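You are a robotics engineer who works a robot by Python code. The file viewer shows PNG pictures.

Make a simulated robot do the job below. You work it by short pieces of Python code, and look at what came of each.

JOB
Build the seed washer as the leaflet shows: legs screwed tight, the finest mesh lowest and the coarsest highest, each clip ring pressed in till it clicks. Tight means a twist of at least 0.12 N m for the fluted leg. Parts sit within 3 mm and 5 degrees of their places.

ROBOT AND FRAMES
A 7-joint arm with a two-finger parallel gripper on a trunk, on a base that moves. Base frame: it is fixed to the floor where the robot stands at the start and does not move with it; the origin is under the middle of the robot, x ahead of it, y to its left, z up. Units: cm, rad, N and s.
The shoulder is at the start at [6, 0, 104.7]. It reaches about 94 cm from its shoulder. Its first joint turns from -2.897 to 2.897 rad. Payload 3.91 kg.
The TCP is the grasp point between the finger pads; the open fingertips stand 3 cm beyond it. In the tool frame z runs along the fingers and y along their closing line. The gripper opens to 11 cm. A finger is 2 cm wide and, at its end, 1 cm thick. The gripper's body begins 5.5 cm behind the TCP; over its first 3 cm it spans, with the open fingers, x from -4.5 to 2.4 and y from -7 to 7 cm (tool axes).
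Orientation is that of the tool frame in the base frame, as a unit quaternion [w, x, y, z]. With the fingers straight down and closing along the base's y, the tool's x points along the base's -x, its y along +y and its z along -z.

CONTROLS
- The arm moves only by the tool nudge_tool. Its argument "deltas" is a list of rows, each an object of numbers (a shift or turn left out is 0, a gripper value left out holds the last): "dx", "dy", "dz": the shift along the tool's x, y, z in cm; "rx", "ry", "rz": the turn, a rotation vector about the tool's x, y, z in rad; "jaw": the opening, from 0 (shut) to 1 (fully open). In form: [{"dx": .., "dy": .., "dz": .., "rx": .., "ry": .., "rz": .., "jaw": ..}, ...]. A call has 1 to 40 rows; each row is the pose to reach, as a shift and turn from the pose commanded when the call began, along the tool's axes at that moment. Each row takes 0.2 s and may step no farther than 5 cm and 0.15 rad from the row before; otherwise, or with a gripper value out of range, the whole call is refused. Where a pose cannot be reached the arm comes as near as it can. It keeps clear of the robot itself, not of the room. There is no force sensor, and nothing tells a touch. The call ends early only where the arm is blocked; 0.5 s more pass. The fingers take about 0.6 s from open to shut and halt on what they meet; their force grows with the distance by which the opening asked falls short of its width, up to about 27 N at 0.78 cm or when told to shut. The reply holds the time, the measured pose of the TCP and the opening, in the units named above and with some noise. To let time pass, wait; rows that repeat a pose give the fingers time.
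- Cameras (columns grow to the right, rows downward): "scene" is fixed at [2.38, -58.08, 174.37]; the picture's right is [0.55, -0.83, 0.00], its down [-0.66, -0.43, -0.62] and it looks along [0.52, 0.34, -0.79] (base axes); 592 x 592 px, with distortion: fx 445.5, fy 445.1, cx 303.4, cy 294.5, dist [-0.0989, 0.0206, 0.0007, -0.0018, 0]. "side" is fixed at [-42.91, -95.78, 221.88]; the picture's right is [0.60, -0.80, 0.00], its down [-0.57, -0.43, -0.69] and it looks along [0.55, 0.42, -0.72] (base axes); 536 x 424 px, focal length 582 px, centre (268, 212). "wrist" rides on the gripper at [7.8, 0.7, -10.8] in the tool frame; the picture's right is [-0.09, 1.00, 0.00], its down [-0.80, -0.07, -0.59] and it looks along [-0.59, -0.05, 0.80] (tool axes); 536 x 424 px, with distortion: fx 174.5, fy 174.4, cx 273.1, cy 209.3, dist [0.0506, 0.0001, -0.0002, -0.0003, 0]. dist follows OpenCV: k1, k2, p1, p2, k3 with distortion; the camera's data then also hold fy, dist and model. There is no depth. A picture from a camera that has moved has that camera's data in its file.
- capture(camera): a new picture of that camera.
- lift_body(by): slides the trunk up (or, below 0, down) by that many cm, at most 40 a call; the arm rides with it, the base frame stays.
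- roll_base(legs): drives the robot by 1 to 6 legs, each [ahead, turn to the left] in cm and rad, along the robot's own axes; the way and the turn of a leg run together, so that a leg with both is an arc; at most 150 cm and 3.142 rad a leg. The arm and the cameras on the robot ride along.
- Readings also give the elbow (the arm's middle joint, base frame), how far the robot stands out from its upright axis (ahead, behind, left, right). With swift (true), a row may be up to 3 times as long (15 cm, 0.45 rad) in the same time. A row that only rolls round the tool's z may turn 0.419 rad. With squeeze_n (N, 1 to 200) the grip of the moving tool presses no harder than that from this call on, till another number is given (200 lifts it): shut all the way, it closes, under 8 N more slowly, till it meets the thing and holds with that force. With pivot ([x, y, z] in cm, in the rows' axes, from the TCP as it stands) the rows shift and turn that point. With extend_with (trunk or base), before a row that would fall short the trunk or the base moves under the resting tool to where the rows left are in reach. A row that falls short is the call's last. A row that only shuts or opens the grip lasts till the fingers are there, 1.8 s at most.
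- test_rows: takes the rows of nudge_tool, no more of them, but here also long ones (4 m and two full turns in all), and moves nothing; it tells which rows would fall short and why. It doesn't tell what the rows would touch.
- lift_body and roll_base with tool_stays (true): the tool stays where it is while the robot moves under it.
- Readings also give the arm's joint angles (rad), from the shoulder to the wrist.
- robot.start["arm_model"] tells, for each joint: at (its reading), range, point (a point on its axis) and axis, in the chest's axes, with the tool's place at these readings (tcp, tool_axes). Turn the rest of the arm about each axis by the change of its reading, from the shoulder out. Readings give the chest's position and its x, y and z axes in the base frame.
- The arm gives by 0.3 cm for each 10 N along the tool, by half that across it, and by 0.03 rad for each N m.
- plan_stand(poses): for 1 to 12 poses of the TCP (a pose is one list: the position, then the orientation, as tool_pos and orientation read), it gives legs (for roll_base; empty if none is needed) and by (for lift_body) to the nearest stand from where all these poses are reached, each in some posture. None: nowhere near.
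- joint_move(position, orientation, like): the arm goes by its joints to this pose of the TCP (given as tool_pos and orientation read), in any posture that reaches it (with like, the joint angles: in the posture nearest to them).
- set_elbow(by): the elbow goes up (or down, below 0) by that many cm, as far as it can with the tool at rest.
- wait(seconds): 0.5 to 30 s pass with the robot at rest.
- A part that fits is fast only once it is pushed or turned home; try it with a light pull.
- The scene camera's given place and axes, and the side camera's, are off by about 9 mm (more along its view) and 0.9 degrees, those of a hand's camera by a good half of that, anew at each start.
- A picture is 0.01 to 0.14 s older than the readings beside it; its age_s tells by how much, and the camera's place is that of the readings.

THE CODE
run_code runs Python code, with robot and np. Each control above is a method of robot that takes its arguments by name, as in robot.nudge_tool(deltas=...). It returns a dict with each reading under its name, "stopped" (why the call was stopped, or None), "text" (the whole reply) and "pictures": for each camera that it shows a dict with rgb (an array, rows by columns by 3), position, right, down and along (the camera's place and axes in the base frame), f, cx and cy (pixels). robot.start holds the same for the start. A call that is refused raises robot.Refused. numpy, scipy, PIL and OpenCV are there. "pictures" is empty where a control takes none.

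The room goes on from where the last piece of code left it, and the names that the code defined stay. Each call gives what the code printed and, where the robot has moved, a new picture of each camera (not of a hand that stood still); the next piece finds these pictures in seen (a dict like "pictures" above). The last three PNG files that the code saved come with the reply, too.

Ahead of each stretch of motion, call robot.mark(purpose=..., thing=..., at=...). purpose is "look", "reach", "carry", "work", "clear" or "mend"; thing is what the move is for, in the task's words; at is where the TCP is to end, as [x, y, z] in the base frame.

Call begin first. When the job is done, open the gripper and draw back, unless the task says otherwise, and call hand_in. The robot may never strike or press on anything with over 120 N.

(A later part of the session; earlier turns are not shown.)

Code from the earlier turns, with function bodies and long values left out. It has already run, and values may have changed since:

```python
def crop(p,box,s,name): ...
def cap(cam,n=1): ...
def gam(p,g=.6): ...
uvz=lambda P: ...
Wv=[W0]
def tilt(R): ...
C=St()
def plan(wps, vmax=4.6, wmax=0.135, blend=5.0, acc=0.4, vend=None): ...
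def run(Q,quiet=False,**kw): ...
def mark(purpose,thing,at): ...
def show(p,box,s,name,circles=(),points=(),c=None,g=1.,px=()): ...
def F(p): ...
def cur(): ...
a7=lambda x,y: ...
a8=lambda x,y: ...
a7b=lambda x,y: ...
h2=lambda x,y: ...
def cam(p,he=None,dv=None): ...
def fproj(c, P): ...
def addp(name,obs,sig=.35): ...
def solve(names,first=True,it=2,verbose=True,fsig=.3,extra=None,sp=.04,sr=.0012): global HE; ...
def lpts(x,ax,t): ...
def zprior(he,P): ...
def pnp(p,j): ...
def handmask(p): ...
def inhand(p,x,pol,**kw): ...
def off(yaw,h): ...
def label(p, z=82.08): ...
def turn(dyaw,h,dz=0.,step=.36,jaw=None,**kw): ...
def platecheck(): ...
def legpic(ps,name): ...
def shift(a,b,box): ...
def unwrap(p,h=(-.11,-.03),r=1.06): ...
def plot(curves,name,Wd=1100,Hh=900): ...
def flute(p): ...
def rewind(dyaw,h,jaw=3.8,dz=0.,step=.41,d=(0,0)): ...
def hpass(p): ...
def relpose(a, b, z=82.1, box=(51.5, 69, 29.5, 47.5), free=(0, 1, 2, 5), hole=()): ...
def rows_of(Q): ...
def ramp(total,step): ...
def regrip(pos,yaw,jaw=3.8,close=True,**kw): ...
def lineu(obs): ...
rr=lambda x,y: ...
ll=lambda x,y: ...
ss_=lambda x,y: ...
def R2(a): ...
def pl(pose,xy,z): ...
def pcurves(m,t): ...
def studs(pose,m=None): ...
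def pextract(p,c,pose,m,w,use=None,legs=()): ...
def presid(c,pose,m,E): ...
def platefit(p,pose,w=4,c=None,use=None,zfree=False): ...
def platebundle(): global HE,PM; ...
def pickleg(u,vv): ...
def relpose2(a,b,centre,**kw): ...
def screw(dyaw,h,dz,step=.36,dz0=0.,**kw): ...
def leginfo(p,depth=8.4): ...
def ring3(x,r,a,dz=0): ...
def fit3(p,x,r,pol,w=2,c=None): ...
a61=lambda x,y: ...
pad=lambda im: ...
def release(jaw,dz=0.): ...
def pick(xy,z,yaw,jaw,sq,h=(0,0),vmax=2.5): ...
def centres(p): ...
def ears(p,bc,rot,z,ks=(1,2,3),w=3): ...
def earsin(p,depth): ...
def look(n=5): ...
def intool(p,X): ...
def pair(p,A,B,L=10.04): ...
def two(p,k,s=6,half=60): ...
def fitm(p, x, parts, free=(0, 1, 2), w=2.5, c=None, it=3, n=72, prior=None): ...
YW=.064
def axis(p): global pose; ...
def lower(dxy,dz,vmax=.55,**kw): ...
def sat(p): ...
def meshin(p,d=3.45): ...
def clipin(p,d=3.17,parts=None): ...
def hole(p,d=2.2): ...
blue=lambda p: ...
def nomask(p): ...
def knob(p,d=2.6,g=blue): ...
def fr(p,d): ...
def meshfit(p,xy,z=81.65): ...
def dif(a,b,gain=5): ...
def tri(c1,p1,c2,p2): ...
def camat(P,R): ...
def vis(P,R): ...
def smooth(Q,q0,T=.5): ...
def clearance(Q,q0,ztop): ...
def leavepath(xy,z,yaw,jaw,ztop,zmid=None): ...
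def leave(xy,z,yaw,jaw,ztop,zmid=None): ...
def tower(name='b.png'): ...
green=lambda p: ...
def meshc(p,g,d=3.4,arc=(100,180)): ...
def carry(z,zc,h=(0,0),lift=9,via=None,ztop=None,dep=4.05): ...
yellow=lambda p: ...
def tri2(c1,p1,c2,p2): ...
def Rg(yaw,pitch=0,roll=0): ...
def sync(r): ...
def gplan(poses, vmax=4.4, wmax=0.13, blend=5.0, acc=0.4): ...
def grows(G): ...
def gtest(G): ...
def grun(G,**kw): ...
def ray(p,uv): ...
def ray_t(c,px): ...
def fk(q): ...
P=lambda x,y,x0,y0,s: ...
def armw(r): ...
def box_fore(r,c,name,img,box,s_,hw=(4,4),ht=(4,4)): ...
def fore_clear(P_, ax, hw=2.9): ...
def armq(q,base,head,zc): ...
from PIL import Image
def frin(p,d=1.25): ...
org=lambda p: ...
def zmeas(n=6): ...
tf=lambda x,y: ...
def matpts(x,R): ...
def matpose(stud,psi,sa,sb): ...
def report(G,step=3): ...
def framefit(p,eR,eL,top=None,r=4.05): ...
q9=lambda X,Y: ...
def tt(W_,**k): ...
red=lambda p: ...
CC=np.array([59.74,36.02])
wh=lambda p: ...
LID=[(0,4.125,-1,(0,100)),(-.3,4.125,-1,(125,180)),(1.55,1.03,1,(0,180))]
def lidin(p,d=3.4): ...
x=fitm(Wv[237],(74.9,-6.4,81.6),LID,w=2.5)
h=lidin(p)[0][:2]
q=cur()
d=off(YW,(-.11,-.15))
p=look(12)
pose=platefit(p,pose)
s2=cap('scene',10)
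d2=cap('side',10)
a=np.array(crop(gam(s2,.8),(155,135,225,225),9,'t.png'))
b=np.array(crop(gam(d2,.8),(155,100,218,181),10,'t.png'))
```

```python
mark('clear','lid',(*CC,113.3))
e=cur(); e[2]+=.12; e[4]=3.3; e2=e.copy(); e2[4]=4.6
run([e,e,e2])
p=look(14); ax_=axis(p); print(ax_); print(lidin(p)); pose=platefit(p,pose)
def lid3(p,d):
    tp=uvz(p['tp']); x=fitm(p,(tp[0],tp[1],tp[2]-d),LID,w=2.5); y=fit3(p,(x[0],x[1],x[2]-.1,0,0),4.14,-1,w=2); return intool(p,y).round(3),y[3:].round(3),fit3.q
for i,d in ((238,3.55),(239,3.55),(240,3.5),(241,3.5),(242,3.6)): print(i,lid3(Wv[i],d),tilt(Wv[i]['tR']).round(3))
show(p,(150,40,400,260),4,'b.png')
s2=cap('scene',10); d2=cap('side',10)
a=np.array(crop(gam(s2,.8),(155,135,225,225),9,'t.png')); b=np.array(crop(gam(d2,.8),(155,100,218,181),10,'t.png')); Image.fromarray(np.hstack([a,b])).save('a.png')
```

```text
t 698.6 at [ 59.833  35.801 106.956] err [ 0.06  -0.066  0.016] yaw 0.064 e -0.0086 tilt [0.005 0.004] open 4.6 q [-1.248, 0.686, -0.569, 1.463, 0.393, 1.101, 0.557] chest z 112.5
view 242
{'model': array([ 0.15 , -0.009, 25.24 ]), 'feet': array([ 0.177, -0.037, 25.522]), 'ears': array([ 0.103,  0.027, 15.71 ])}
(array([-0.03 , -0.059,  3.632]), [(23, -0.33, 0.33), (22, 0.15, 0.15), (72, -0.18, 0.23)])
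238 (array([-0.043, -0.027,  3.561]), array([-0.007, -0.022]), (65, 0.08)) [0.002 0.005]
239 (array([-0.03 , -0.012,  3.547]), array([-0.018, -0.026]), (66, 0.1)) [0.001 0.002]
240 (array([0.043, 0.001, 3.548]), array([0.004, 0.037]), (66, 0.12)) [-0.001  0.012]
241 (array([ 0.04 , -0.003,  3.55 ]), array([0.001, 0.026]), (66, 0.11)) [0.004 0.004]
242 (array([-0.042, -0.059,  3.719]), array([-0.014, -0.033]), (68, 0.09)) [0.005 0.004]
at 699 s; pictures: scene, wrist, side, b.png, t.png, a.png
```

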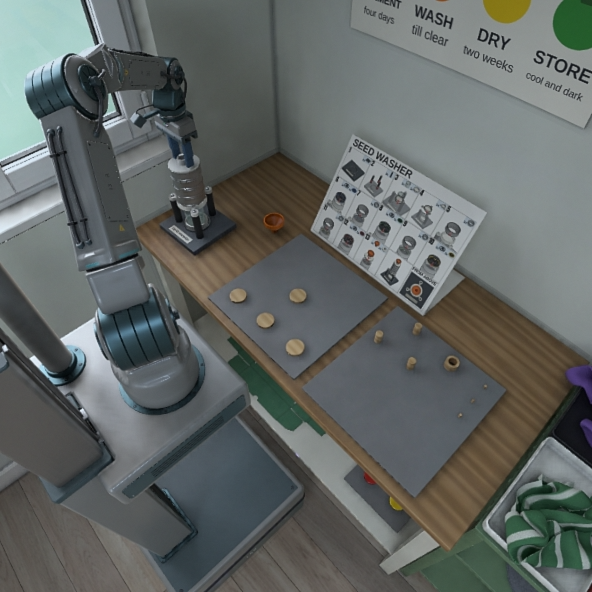

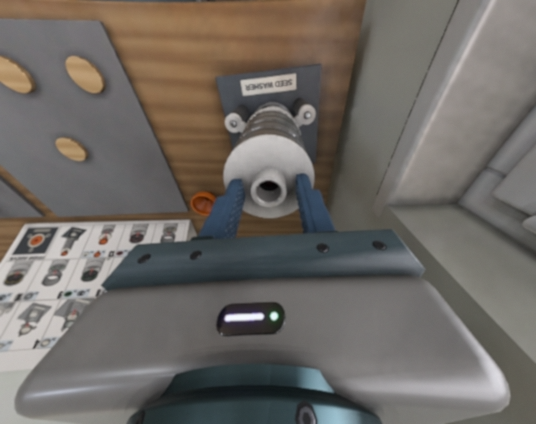

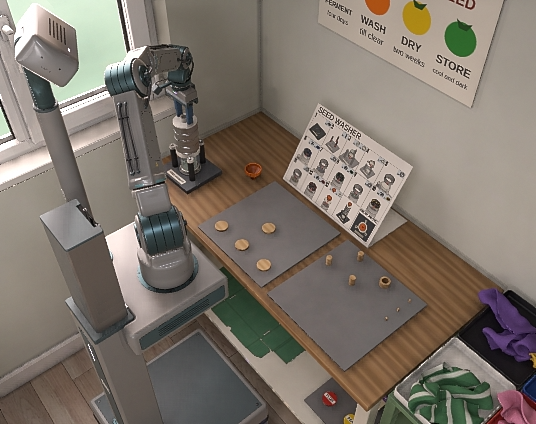

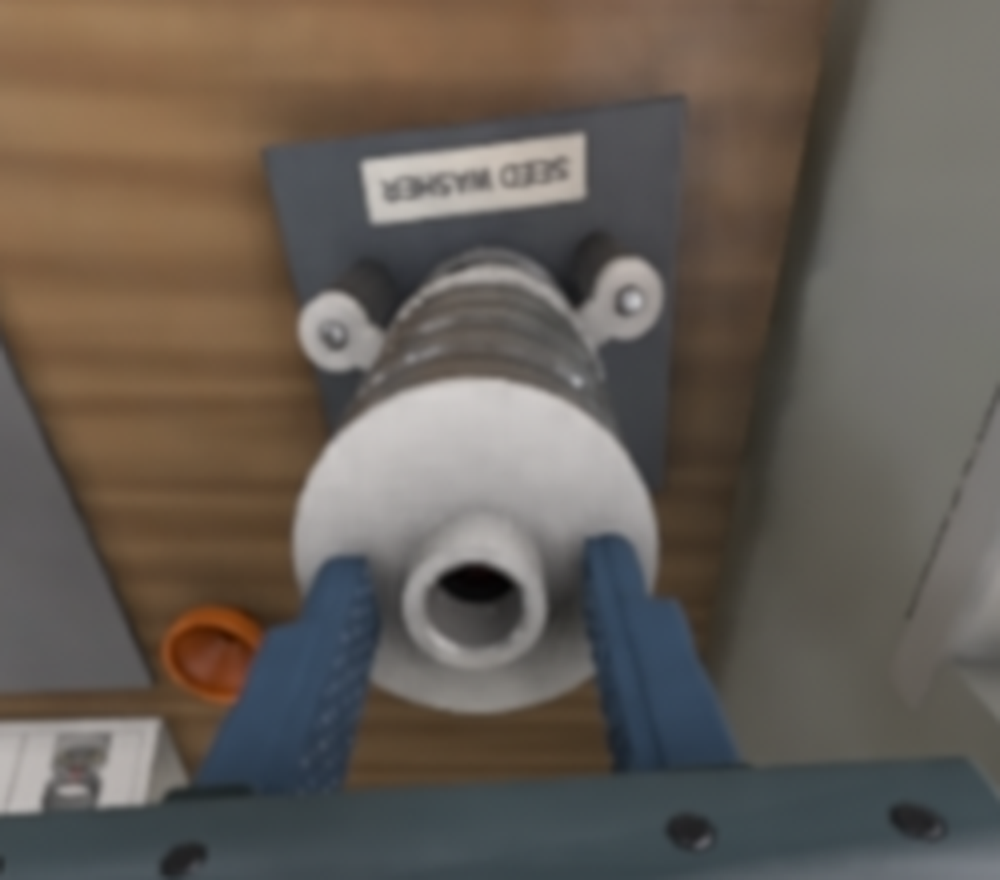

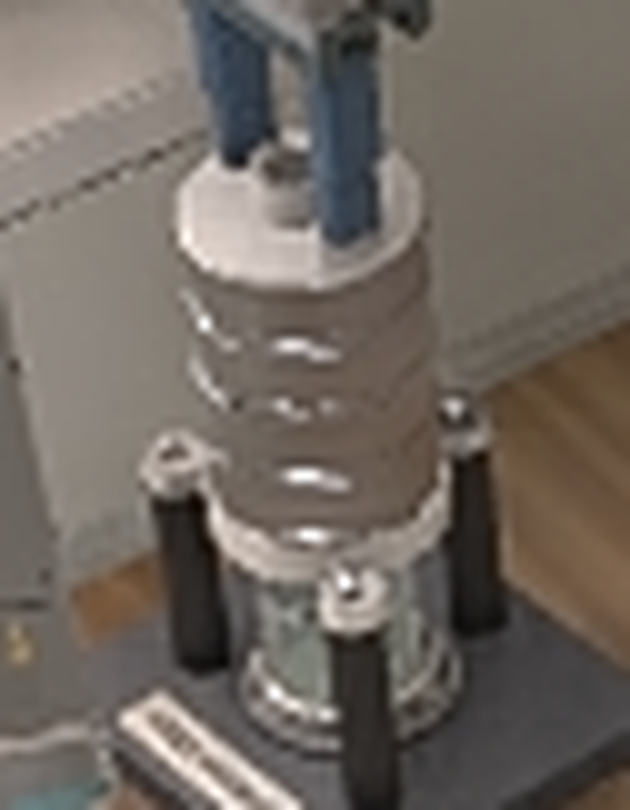

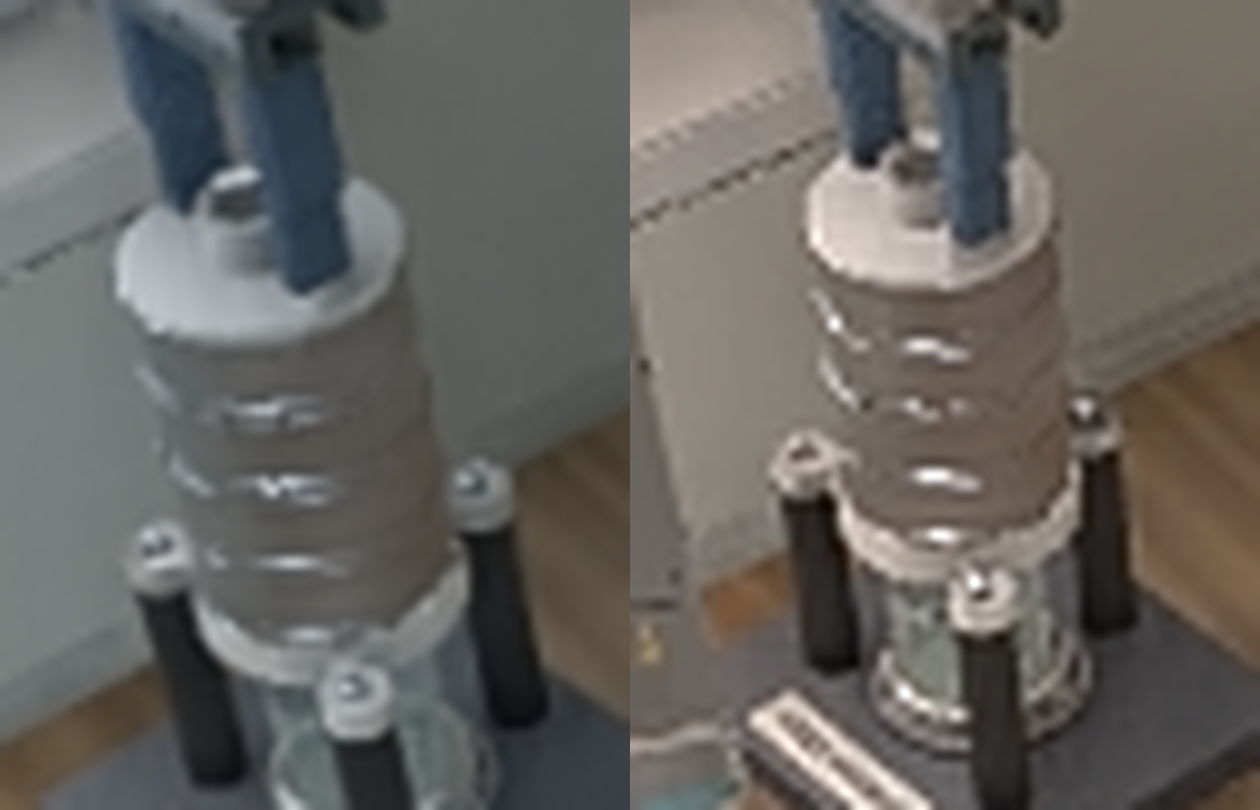

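```python
mark('reach','funnel',(75.6,19.4,85.5))
w_,b_=leavepath((75.7,19.4),89.6,YW,7.5,104.0); w_[1]=(w_[1][0]+3,w_[1][1]+3,w_[1][2]); Q=plan(w_,blend=b_); c_=clearance(Q,cur(),105.3); print(c_); assert c_>1.2
print(robot.test_rows(deltas=rows_of(Q))['text'])
run(Q); p=look(12)
FUN2=[(0,2.5,1,(110,180)),(0,2.95,-1,(0,90),lambda p:F(p)[...,0]-F(p)[...,1])]
rg=lambda p:F(p)[...,0]-F(p)[...,1]
x=fitm(p,(75.6,19.4,84.15),[(0,2.95,-1,(0,90),rg)],w=4); print(x,fitm.q)
x0=fitm(Wv[191],(76.45,-43.75,85.3),[(0,2.95,-1,(0,90),rg)],w=4); print(x0,fitm.q)
show(p,(170,70,370,240),5,'b.png',circles=[(*x,2.95)])
```

```text
2.09
every row is in reach
t 701.7 at [75.648 19.353 89.568] err [-0.052 -0.047 -0.032] yaw 0.064 e -0.0063 tilt [-0.004  0.002] open 7.48 q [-0.78, 0.972, -0.461, 1.464, 0.524, 0.831, 0.084] chest z 112.71
view 243
[75.603 19.439 84.374] [(36, -0.01, 0.03)]
[ 76.409 -43.733  85.435] [(36, 0.01, 0.06)]
at 702 s; pictures: scene, wrist, side, b.png
```

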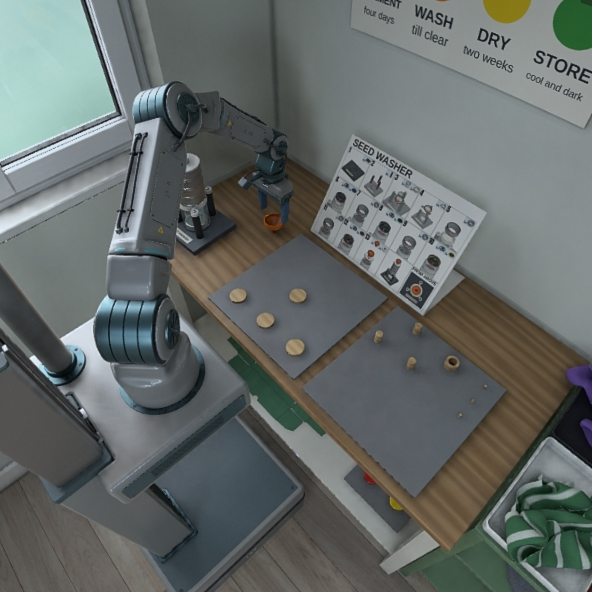

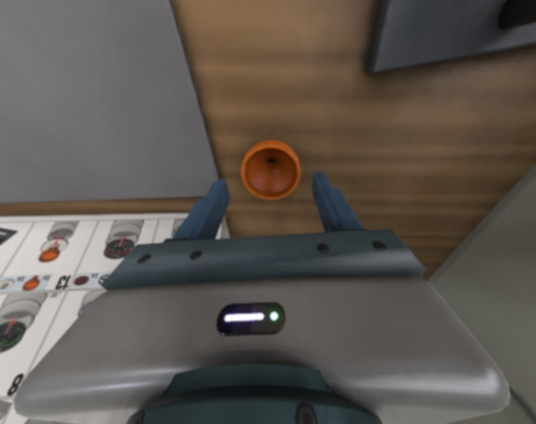

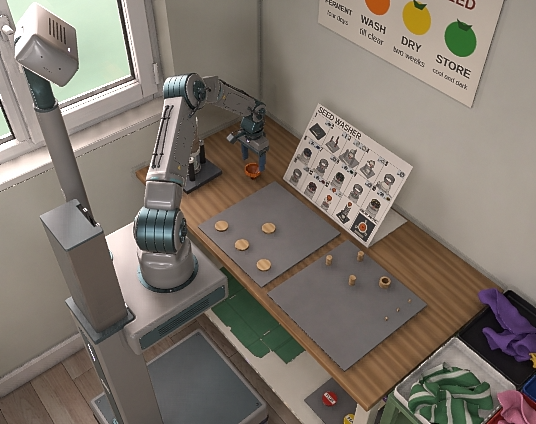

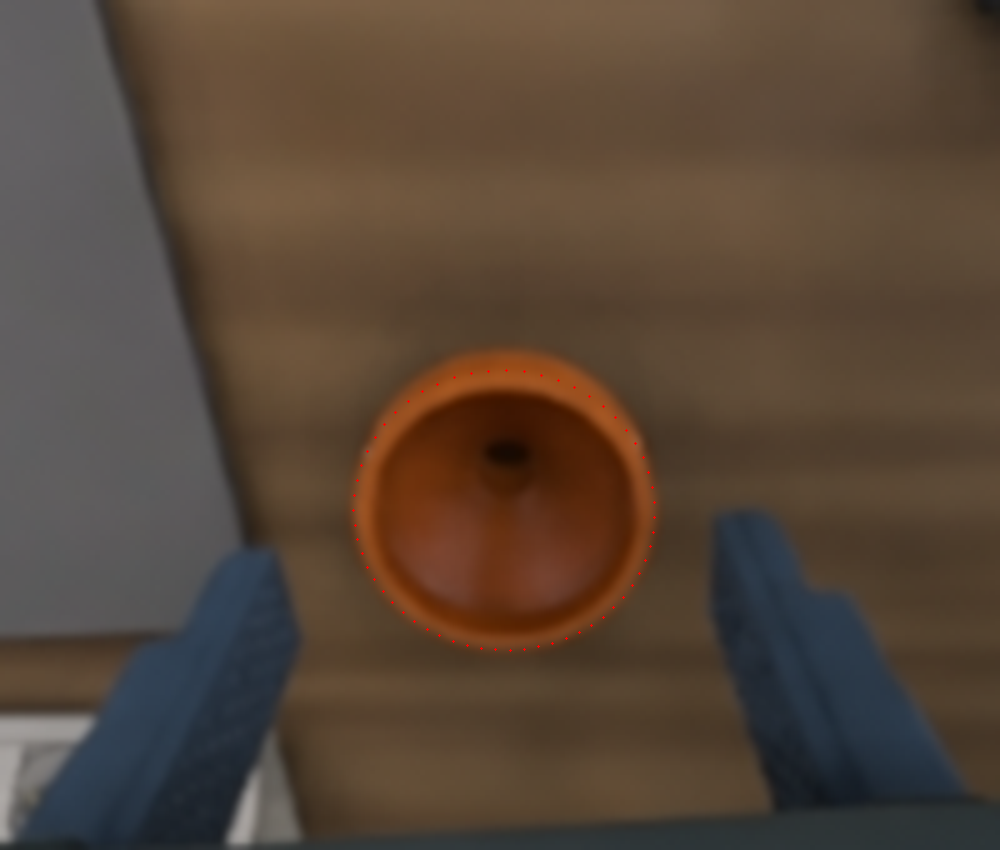

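```python
FN=[(0,2.95,-1,(0,90),rg)]
def funin(p,d=1.3):
    tp=uvz(p['tp']); x=fitm(p,(tp[0],tp[1],tp[2]-d),FN,w=3); return intool(p,x).round(3),fitm.q
print('earlier grip',funin(Wv[192]),funin(Wv[194]))
p=pick((75.62,19.43),85.55,YW,7.2,15); print(C.r['opening'],funin(p),C.m)
assert 5.5<C.r['opening']<6.1
mark('carry','funnel',(*CC,108.8))
CC=np.array([59.76,35.9]); h=funin(p)[0][:2]
q=cur(); t=np.r_[CC,0]-off(YW,h)
Q=plan([(q[0],q[1],q[2]+12),(t[0]+6,t[1]-14,114.5),(t[0],t[1],114.5),(t[0],t[1],111.1)],blend=[5,7,2.5])
Y=smooth(Q,q); rr_=np.linalg.norm(Y[:,:2]-t[:2],axis=1); c_=Y[(rr_>.15)&(rr_<12),2].min()-5.6-104.9; print(c_); assert c_>.8
run(Q); p=look(14); print(axis(p)); print(funin(p)); pose=platefit(p,pose)
tp=uvz(p['tp']); xl=fitm(p,(tp[0],tp[1],103.3),[(-.3,4.125,-1,(105,180))],w=3,free=(0,1)); print('lid',intool(p,xl),fitm.q)
show(p,(170,70,370,240),5,'b.png')
```

```text
earlier grip (array([-0.064, -0.031,  1.371]), [(33, -0.01, 0.09)]) (array([-0.208, -0.085,  1.503]), [(36, -0.03, 0.14)])
t 704.1 at [75.65  19.518 85.383] err [-0.023  0.04  -0.199] yaw 0.064 e -0.0062 tilt [-0.003 -0.001] open 5.83 q [-0.759, 1.045, -0.428, 1.442, 0.541, 0.775, 0.079] chest z 112.71
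view 244
5.83 (array([-0.024, -0.045,  1.275]), [(35, -0.0, 0.11)]) [75.65  19.518 85.383]
1.4638807556880238
t 707.0 at [ 60.005  36.063 111.044] err [ 0.272  0.119 -0.056] yaw 0.064 e -0.0092 tilt [-0.002  0.   ] open 5.83 q [-1.236, 0.653, -0.562, 1.391, 0.358, 1.201, 0.586] chest z 112.74
view 245
{'model': array([ 0.093, -0.16 , 29.364]), 'feet': array([ 0.117, -0.221, 29.876]), 'ears': array([ 0.122, -0.183, 19.782])}
(array([-0.006, -0.029,  1.234]), [(32, 0.0, 0.09)])
lid [ 0.055 -0.304  7.744] [(30, -0.01, 0.09)]
at 707 s; pictures: scene, wrist, side, b.png
```

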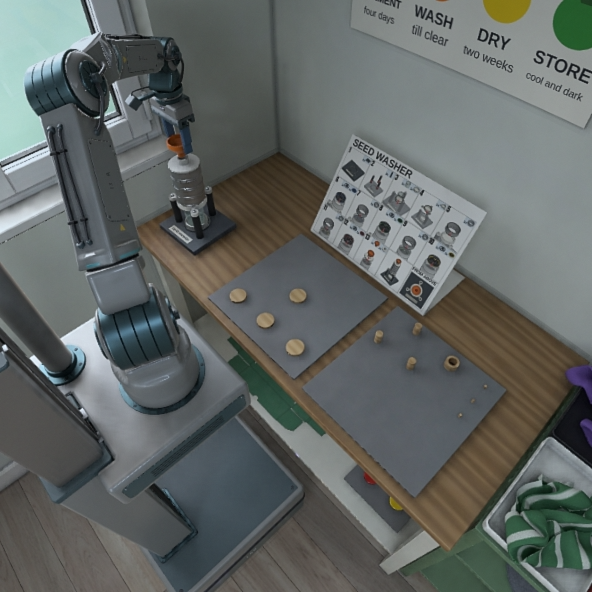

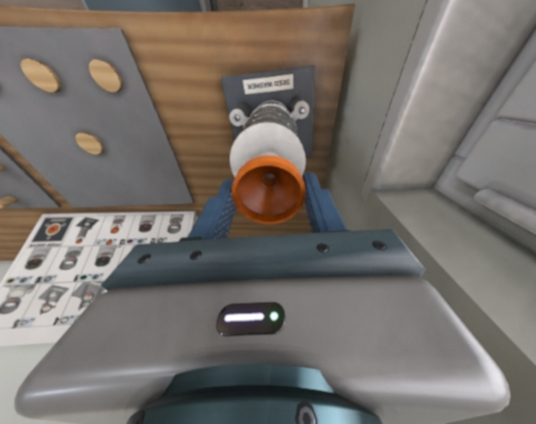

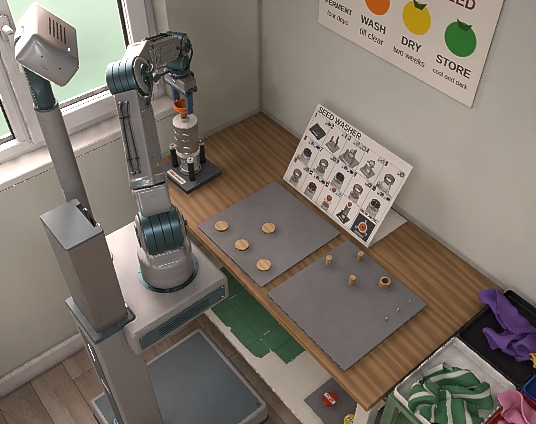

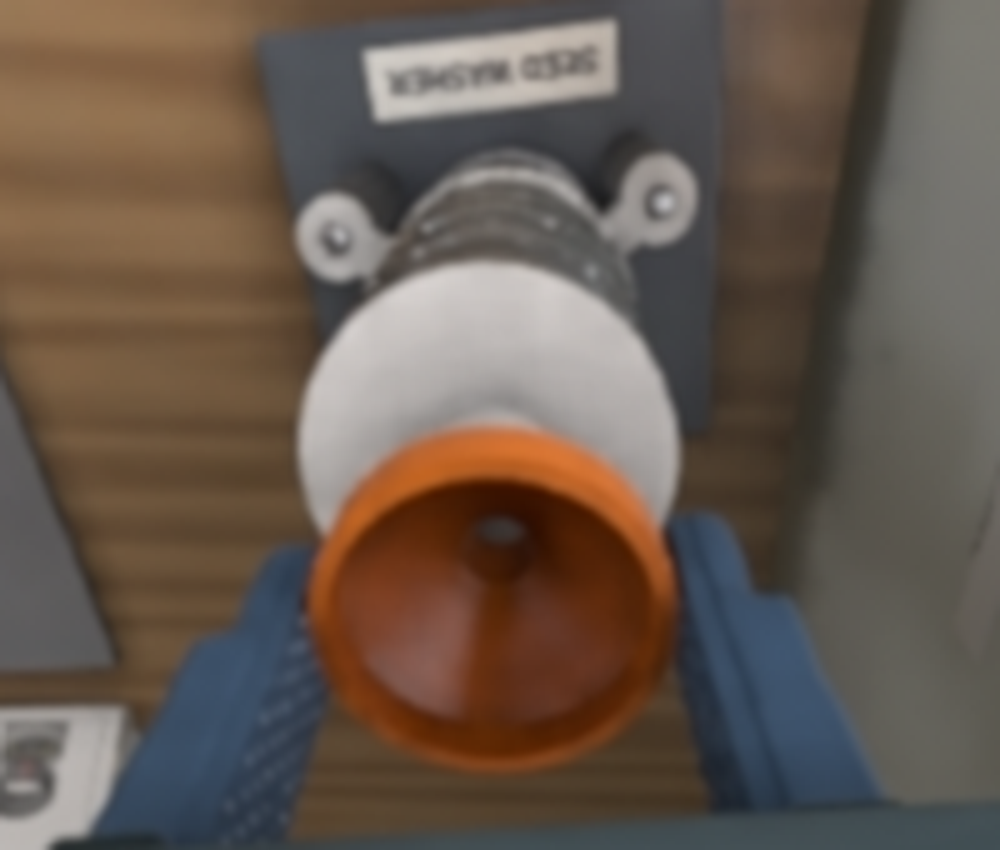

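```python
def lidat(p):
    tp=uvz(p['tp']); e=axis(p)['ears']; xl=fitm(p,(tp[0],tp[1],tp[2]-(e[2]-12.08)),[(-.3,4.125,-1,(105,180))],w=3,free=(0,1)); return e.round(3),intool(p,xl).round(3),fitm.q
p=lower((.04,-.22),.45); pose=platefit(p,pose); print(lidat(p),funin(p)); show(p,(170,70,370,240),5,'b.png')
```

```text
t 708.1 at [ 59.814  35.82  110.651] err [0.107 0.099 0.001] yaw 0.064 e -0.0092 tilt [-0.002  0.001] open 5.83 q [-1.237, 0.646, -0.56, 1.414, 0.356, 1.183, 0.583] chest z 112.74
view 246
(array([-0.078,  0.161, 19.329]), array([-0.131,  0.019,  7.249]), [(30, -0.03, 0.09)]) (array([ 0.017, -0.018,  1.213]), [(32, -0.03, 0.09)])
at 708 s; pictures: scene, wrist, side, b.png
```

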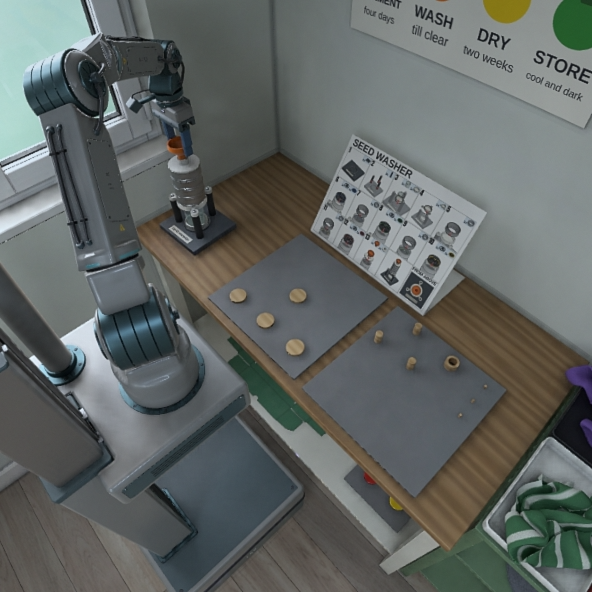

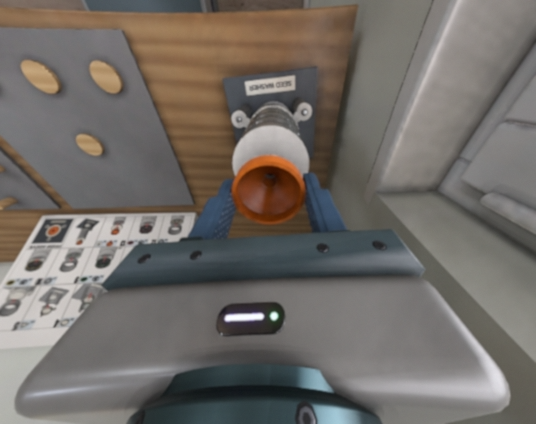

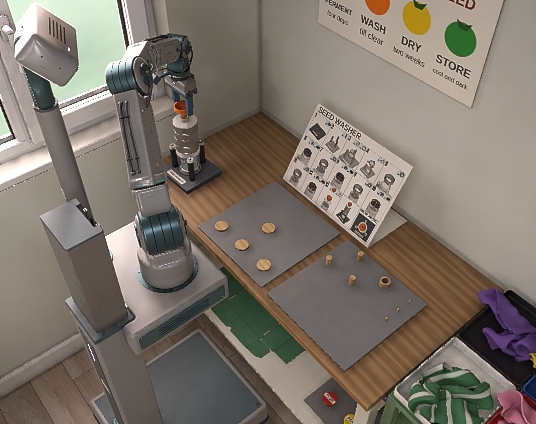

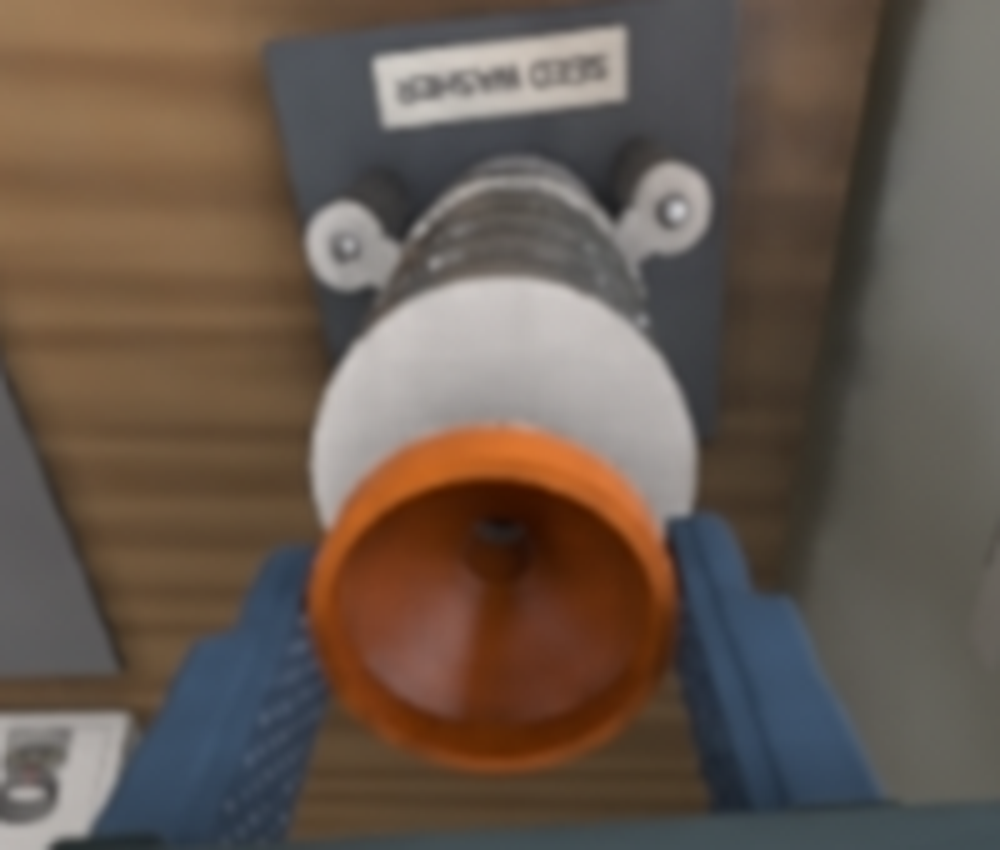

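```python
p=lower((-.09,.03),.85,vmax=.35); pose=platefit(p,pose); L_=lidat(p); print(L_,funin(p))
assert C.err[2]<.2 and L_[0][2]<18.65
p=lower((0,0),.75,vmax=.3); pose=platefit(p,pose); print(lidat(p),funin(p)); show(p,(170,70,370,240),5,'b.png')
s2=cap('scene',10); d2=cap('side',10)
a=np.array(crop(gam(s2,.8),(150,115,220,205),9,'t.png')); b=np.array(crop(gam(d2,.8),(152,85,215,166),10,'t.png')); Image.fromarray(np.hstack([a,b])).save('a.png')
```

```text
t 709.1 at [ 59.803  35.576 110.015] err [ 0.007 -0.181  0.215] yaw 0.064 e -0.0062 tilt [-0.002  0.001] open 5.83 q [-1.236, 0.653, -0.557, 1.426, 0.36, 1.166, 0.579] chest z 112.74
view 247
(array([-0.04 ,  0.203, 18.579]), array([-0.05 ,  0.041,  6.499]), [(30, -0.01, 0.07)]) (array([ 0.007, -0.021,  1.224]), [(33, -0.03, 0.11)])
Traceback (most recent call last):
  File "code286", line 3, in <module>
    assert C.err[2]<.2 and L_[0][2]<18.65
           ^^^^^^^^^^^^^^^^^^^^^^^^^^^^^^
AssertionError
at 709 s; pictures: scene, wrist, side
```

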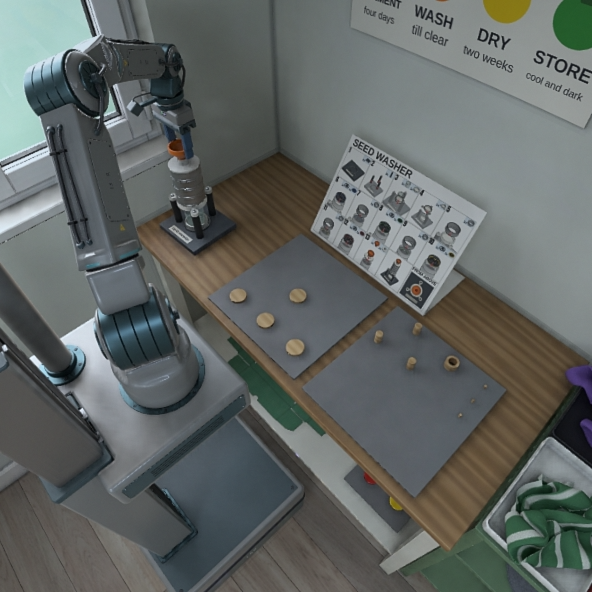

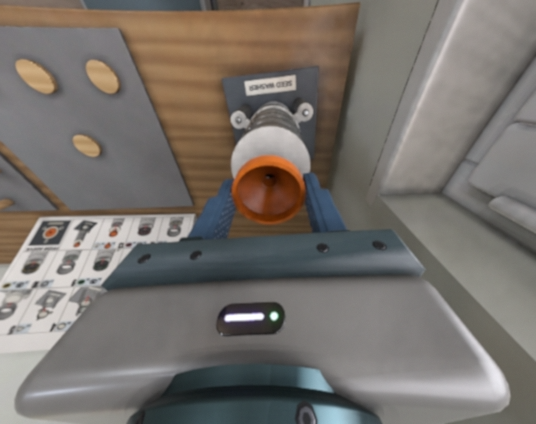

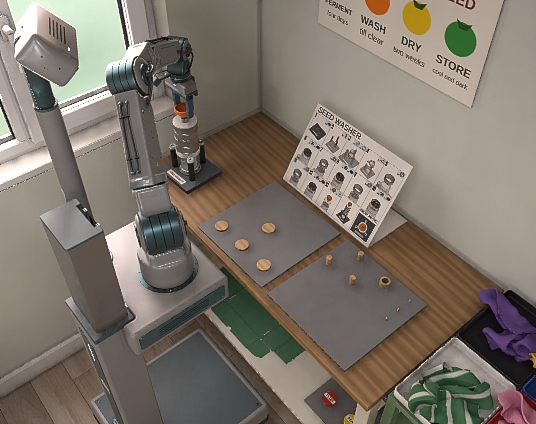

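```python
p=lower((0,.02),.7,vmax=.3); pose=platefit(p,pose); print(lidat(p),funin(p),C.r['tool_pos']); show(p,(170,70,370,240),5,'b.png')
s2=cap('scene',10); d2=cap('side',10)
a=np.array(crop(gam(s2,.8),(150,115,220,205),9,'t.png')); b=np.array(crop(gam(d2,.8),(152,85,215,166),10,'t.png')); Image.fromarray(np.hstack([a,b])).save('a.png')
```

```text
t 710.1 at [ 59.833  35.729 109.123] err [ 0.039 -0.048  0.023] yaw 0.064 e -0.0075 tilt [-0.002  0.001] open 5.83 q [-1.234, 0.661, -0.552, 1.431, 0.363, 1.152, 0.578] chest z 112.74
view 248
(array([-0.042,  0.126, 17.93 ]), array([-0.062, -0.038,  5.849]), [(30, -0.01, 0.07)]) (array([-0.021, -0.023,  1.253]), [(32, -0.01, 0.07)]) [66.41, 20.9, 109.17]
at 710 s; pictures: scene, wrist, side, b.png, t.png, a.png
```

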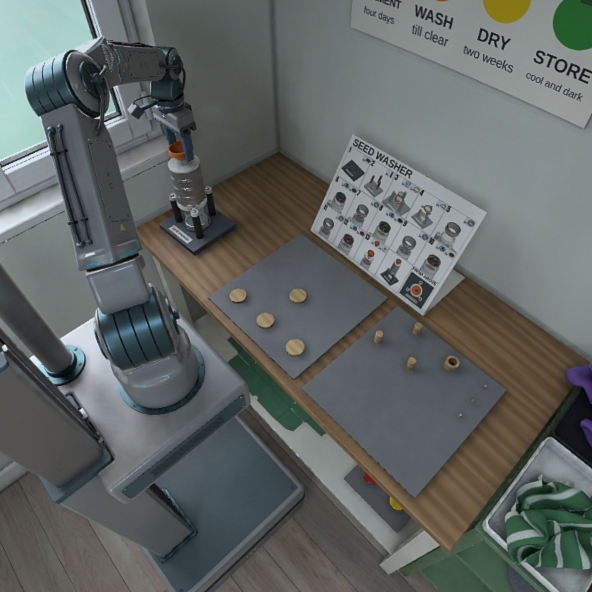

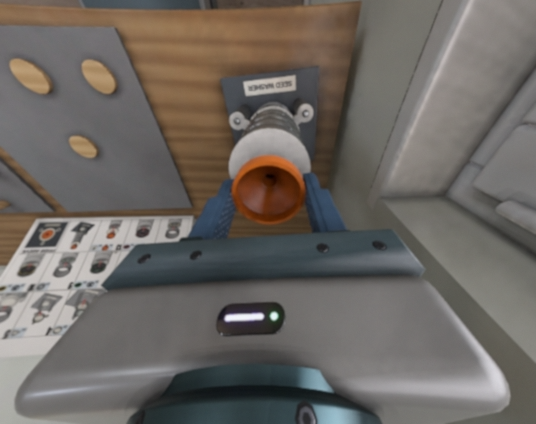

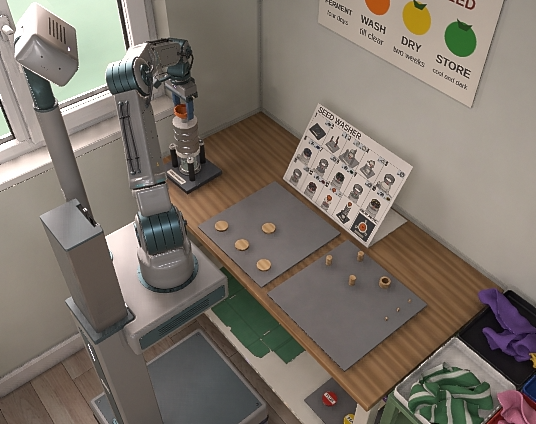

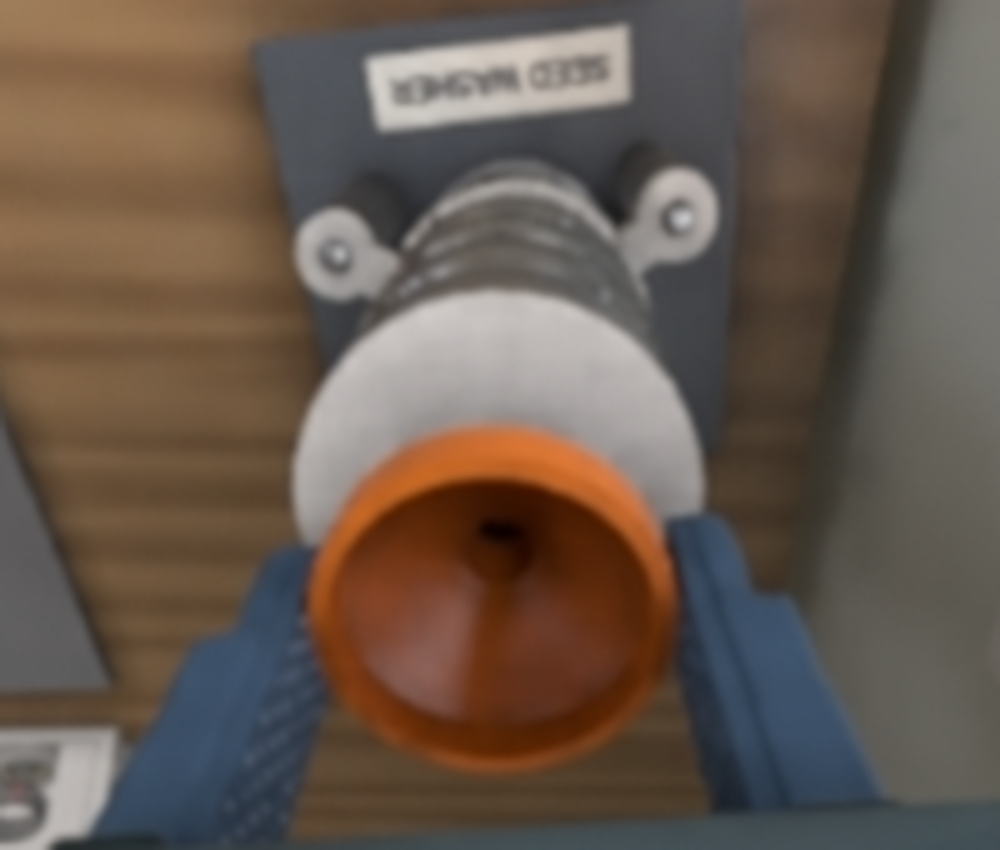

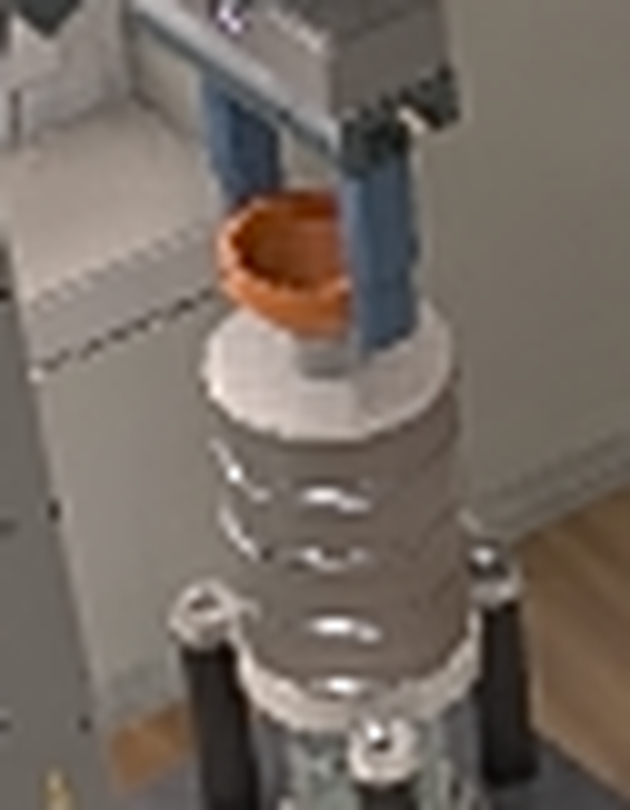

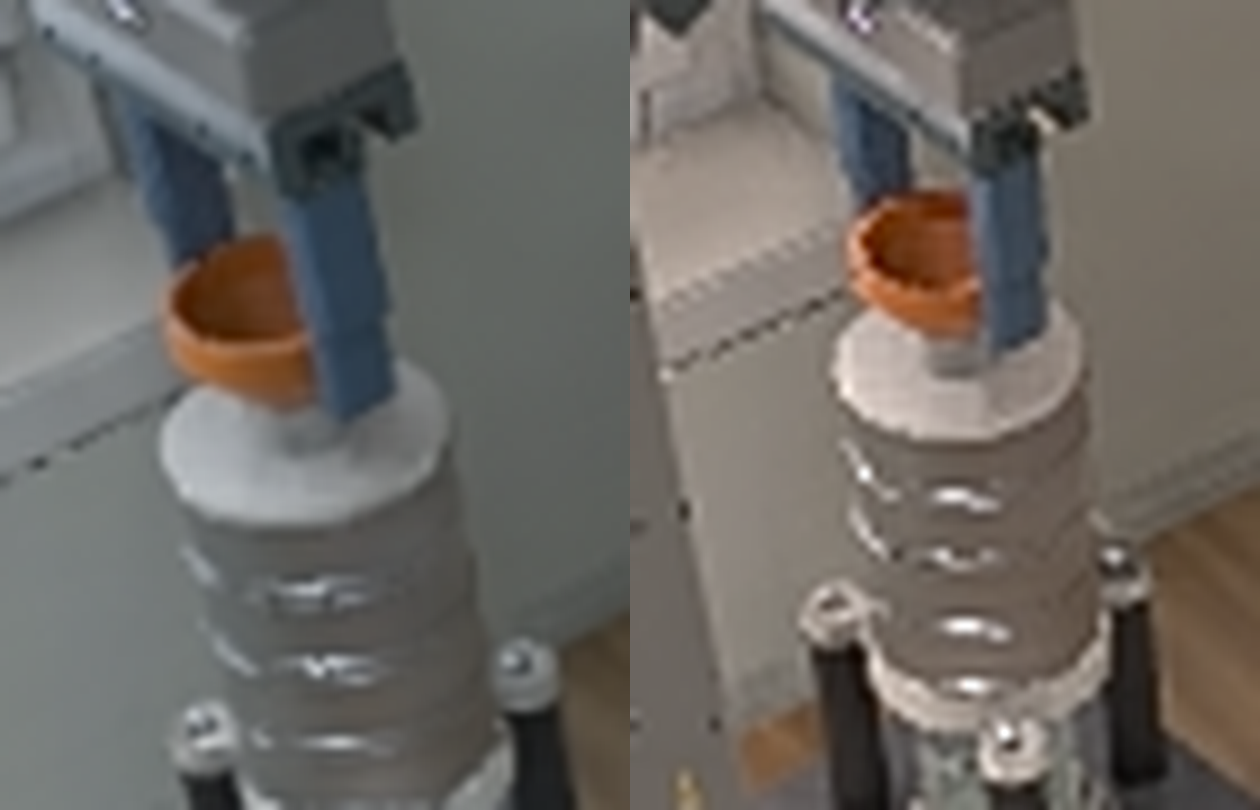

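```python
import inspect
print(cur())
```

```text
[ 59.794  35.777 109.1     0.064   0.   ]
at 710 s; pictures: none, as the robot has not moved
```

```python
p0=look(10); print(lidat(p0)); print(funin(p0)); print(uvz(p0['tp']))
p=lower((0,0),0.5,vmax=.3)
print(lidat(p)); print(funin(p)); print(uvz(p['tp']),cur())
```

```text
view 249
(array([-0.041,  0.126, 17.926]), array([-0.061, -0.038,  5.846]), [(30, -0.01, 0.07)])
(array([-0.004, -0.022,  1.235]), [(33, 0.0, 0.1)])
[ 59.833  35.729 109.123]
t 711.0 at [ 59.89   35.828 109.207] err [0.096 0.051 0.607] yaw 0.064 e -0.0077 tilt [ 0.002 -0.001] open 5.88 q [-1.234, 0.663, -0.552, 1.431, 0.361, 1.15, 0.579] chest z 112.74
view 250
(array([-0.015,  0.128, 17.902]), array([-0.054, -0.039,  5.822]), [(30, -0.02, 0.09)])
(array([-0.032, -0.031,  1.251]), [(33, -0.02, 0.08)])
[ 59.89   35.828 109.207] [ 59.794  35.777 108.6     0.064   0.   ]
at 711 s; pictures: scene, wrist, side
```

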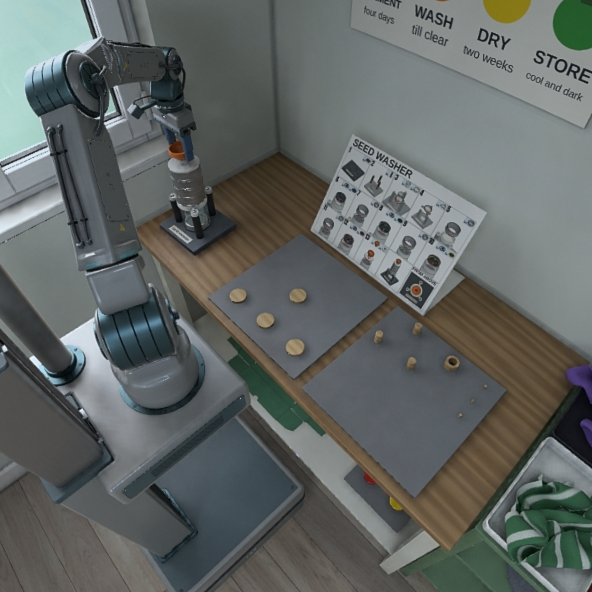

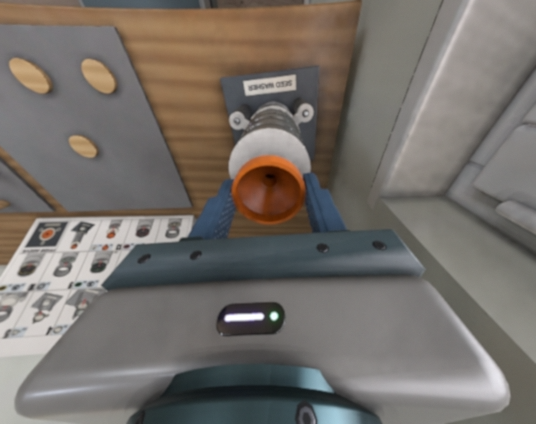

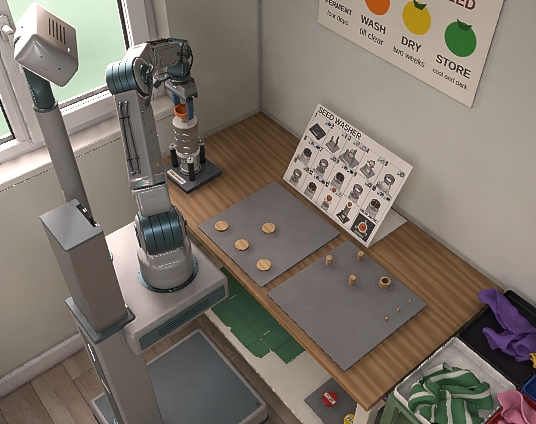

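```python
s=cap('scene',12); d=cap('side',12)
crop(gam(s,.8),(150,115,220,205),10,'a.png'); crop(gam(d,.8),(152,85,215,166),11,'b.png'); crop(gam(p,.7),(215,95,330,240),7,'c.png')
print(FN)
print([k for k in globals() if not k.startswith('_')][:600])
```

```text
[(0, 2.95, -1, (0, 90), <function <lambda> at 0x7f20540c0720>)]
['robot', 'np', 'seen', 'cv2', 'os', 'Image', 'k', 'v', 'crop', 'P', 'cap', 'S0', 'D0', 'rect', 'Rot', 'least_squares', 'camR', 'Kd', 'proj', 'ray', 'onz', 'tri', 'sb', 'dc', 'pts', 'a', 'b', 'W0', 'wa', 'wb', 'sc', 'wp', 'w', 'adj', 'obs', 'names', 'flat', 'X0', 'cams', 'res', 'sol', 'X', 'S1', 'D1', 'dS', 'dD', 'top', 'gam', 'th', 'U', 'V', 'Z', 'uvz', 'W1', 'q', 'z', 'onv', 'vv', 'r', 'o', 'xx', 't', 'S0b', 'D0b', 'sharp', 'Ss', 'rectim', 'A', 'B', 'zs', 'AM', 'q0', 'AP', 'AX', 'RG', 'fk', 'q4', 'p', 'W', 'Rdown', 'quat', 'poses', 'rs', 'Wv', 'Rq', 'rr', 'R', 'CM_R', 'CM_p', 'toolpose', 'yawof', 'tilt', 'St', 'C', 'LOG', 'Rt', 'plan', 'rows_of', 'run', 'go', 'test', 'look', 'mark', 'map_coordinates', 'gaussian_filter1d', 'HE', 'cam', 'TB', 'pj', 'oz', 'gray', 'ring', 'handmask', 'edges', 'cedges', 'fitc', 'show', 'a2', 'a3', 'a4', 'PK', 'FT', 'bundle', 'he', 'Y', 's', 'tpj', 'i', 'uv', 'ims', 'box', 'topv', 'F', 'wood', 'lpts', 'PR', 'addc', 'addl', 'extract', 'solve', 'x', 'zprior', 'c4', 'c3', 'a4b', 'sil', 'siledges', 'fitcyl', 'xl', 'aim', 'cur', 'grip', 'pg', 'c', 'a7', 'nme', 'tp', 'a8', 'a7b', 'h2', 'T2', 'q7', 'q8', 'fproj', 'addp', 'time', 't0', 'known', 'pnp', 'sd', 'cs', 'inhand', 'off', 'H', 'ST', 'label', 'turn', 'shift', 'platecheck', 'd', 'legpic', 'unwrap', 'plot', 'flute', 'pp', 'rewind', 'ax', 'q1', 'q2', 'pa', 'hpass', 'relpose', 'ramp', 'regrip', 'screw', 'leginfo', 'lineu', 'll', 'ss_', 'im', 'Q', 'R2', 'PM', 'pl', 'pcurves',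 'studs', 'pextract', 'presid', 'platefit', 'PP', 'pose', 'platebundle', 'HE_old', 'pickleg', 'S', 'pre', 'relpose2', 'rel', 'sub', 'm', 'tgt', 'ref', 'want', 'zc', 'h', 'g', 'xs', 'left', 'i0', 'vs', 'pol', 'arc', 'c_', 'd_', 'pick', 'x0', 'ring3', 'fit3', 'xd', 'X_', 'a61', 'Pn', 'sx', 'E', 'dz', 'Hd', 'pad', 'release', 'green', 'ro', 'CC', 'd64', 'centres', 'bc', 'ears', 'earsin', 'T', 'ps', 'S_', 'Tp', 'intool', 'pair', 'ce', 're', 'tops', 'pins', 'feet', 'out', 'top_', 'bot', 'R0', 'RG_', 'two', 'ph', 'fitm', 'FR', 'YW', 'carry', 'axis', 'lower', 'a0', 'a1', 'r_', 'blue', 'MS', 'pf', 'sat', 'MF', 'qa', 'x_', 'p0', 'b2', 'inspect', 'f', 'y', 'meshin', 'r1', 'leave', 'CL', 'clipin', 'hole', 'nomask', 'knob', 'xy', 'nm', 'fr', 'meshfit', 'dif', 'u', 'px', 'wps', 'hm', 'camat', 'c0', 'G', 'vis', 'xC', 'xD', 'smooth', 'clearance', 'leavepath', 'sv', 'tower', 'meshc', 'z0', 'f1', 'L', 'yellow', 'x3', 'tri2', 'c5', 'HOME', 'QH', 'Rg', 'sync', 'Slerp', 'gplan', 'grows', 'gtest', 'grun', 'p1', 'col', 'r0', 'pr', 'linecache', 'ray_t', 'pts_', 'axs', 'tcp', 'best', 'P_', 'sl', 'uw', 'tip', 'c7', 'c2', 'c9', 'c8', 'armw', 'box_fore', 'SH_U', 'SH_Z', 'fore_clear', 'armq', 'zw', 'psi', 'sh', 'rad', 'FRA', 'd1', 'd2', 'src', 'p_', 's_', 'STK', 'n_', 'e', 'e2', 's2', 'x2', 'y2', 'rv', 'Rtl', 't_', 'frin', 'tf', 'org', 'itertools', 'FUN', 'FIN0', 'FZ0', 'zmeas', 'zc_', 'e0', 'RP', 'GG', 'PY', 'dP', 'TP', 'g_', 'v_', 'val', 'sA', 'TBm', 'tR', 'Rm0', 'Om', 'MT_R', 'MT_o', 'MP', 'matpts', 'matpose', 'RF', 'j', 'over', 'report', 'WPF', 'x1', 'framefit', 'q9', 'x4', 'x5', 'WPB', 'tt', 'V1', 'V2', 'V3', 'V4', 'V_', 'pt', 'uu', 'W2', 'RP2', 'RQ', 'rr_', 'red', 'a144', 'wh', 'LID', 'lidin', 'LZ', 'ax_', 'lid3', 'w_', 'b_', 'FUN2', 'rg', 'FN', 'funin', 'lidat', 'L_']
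at 711 s; pictures: a.png, b.png, c.png
```

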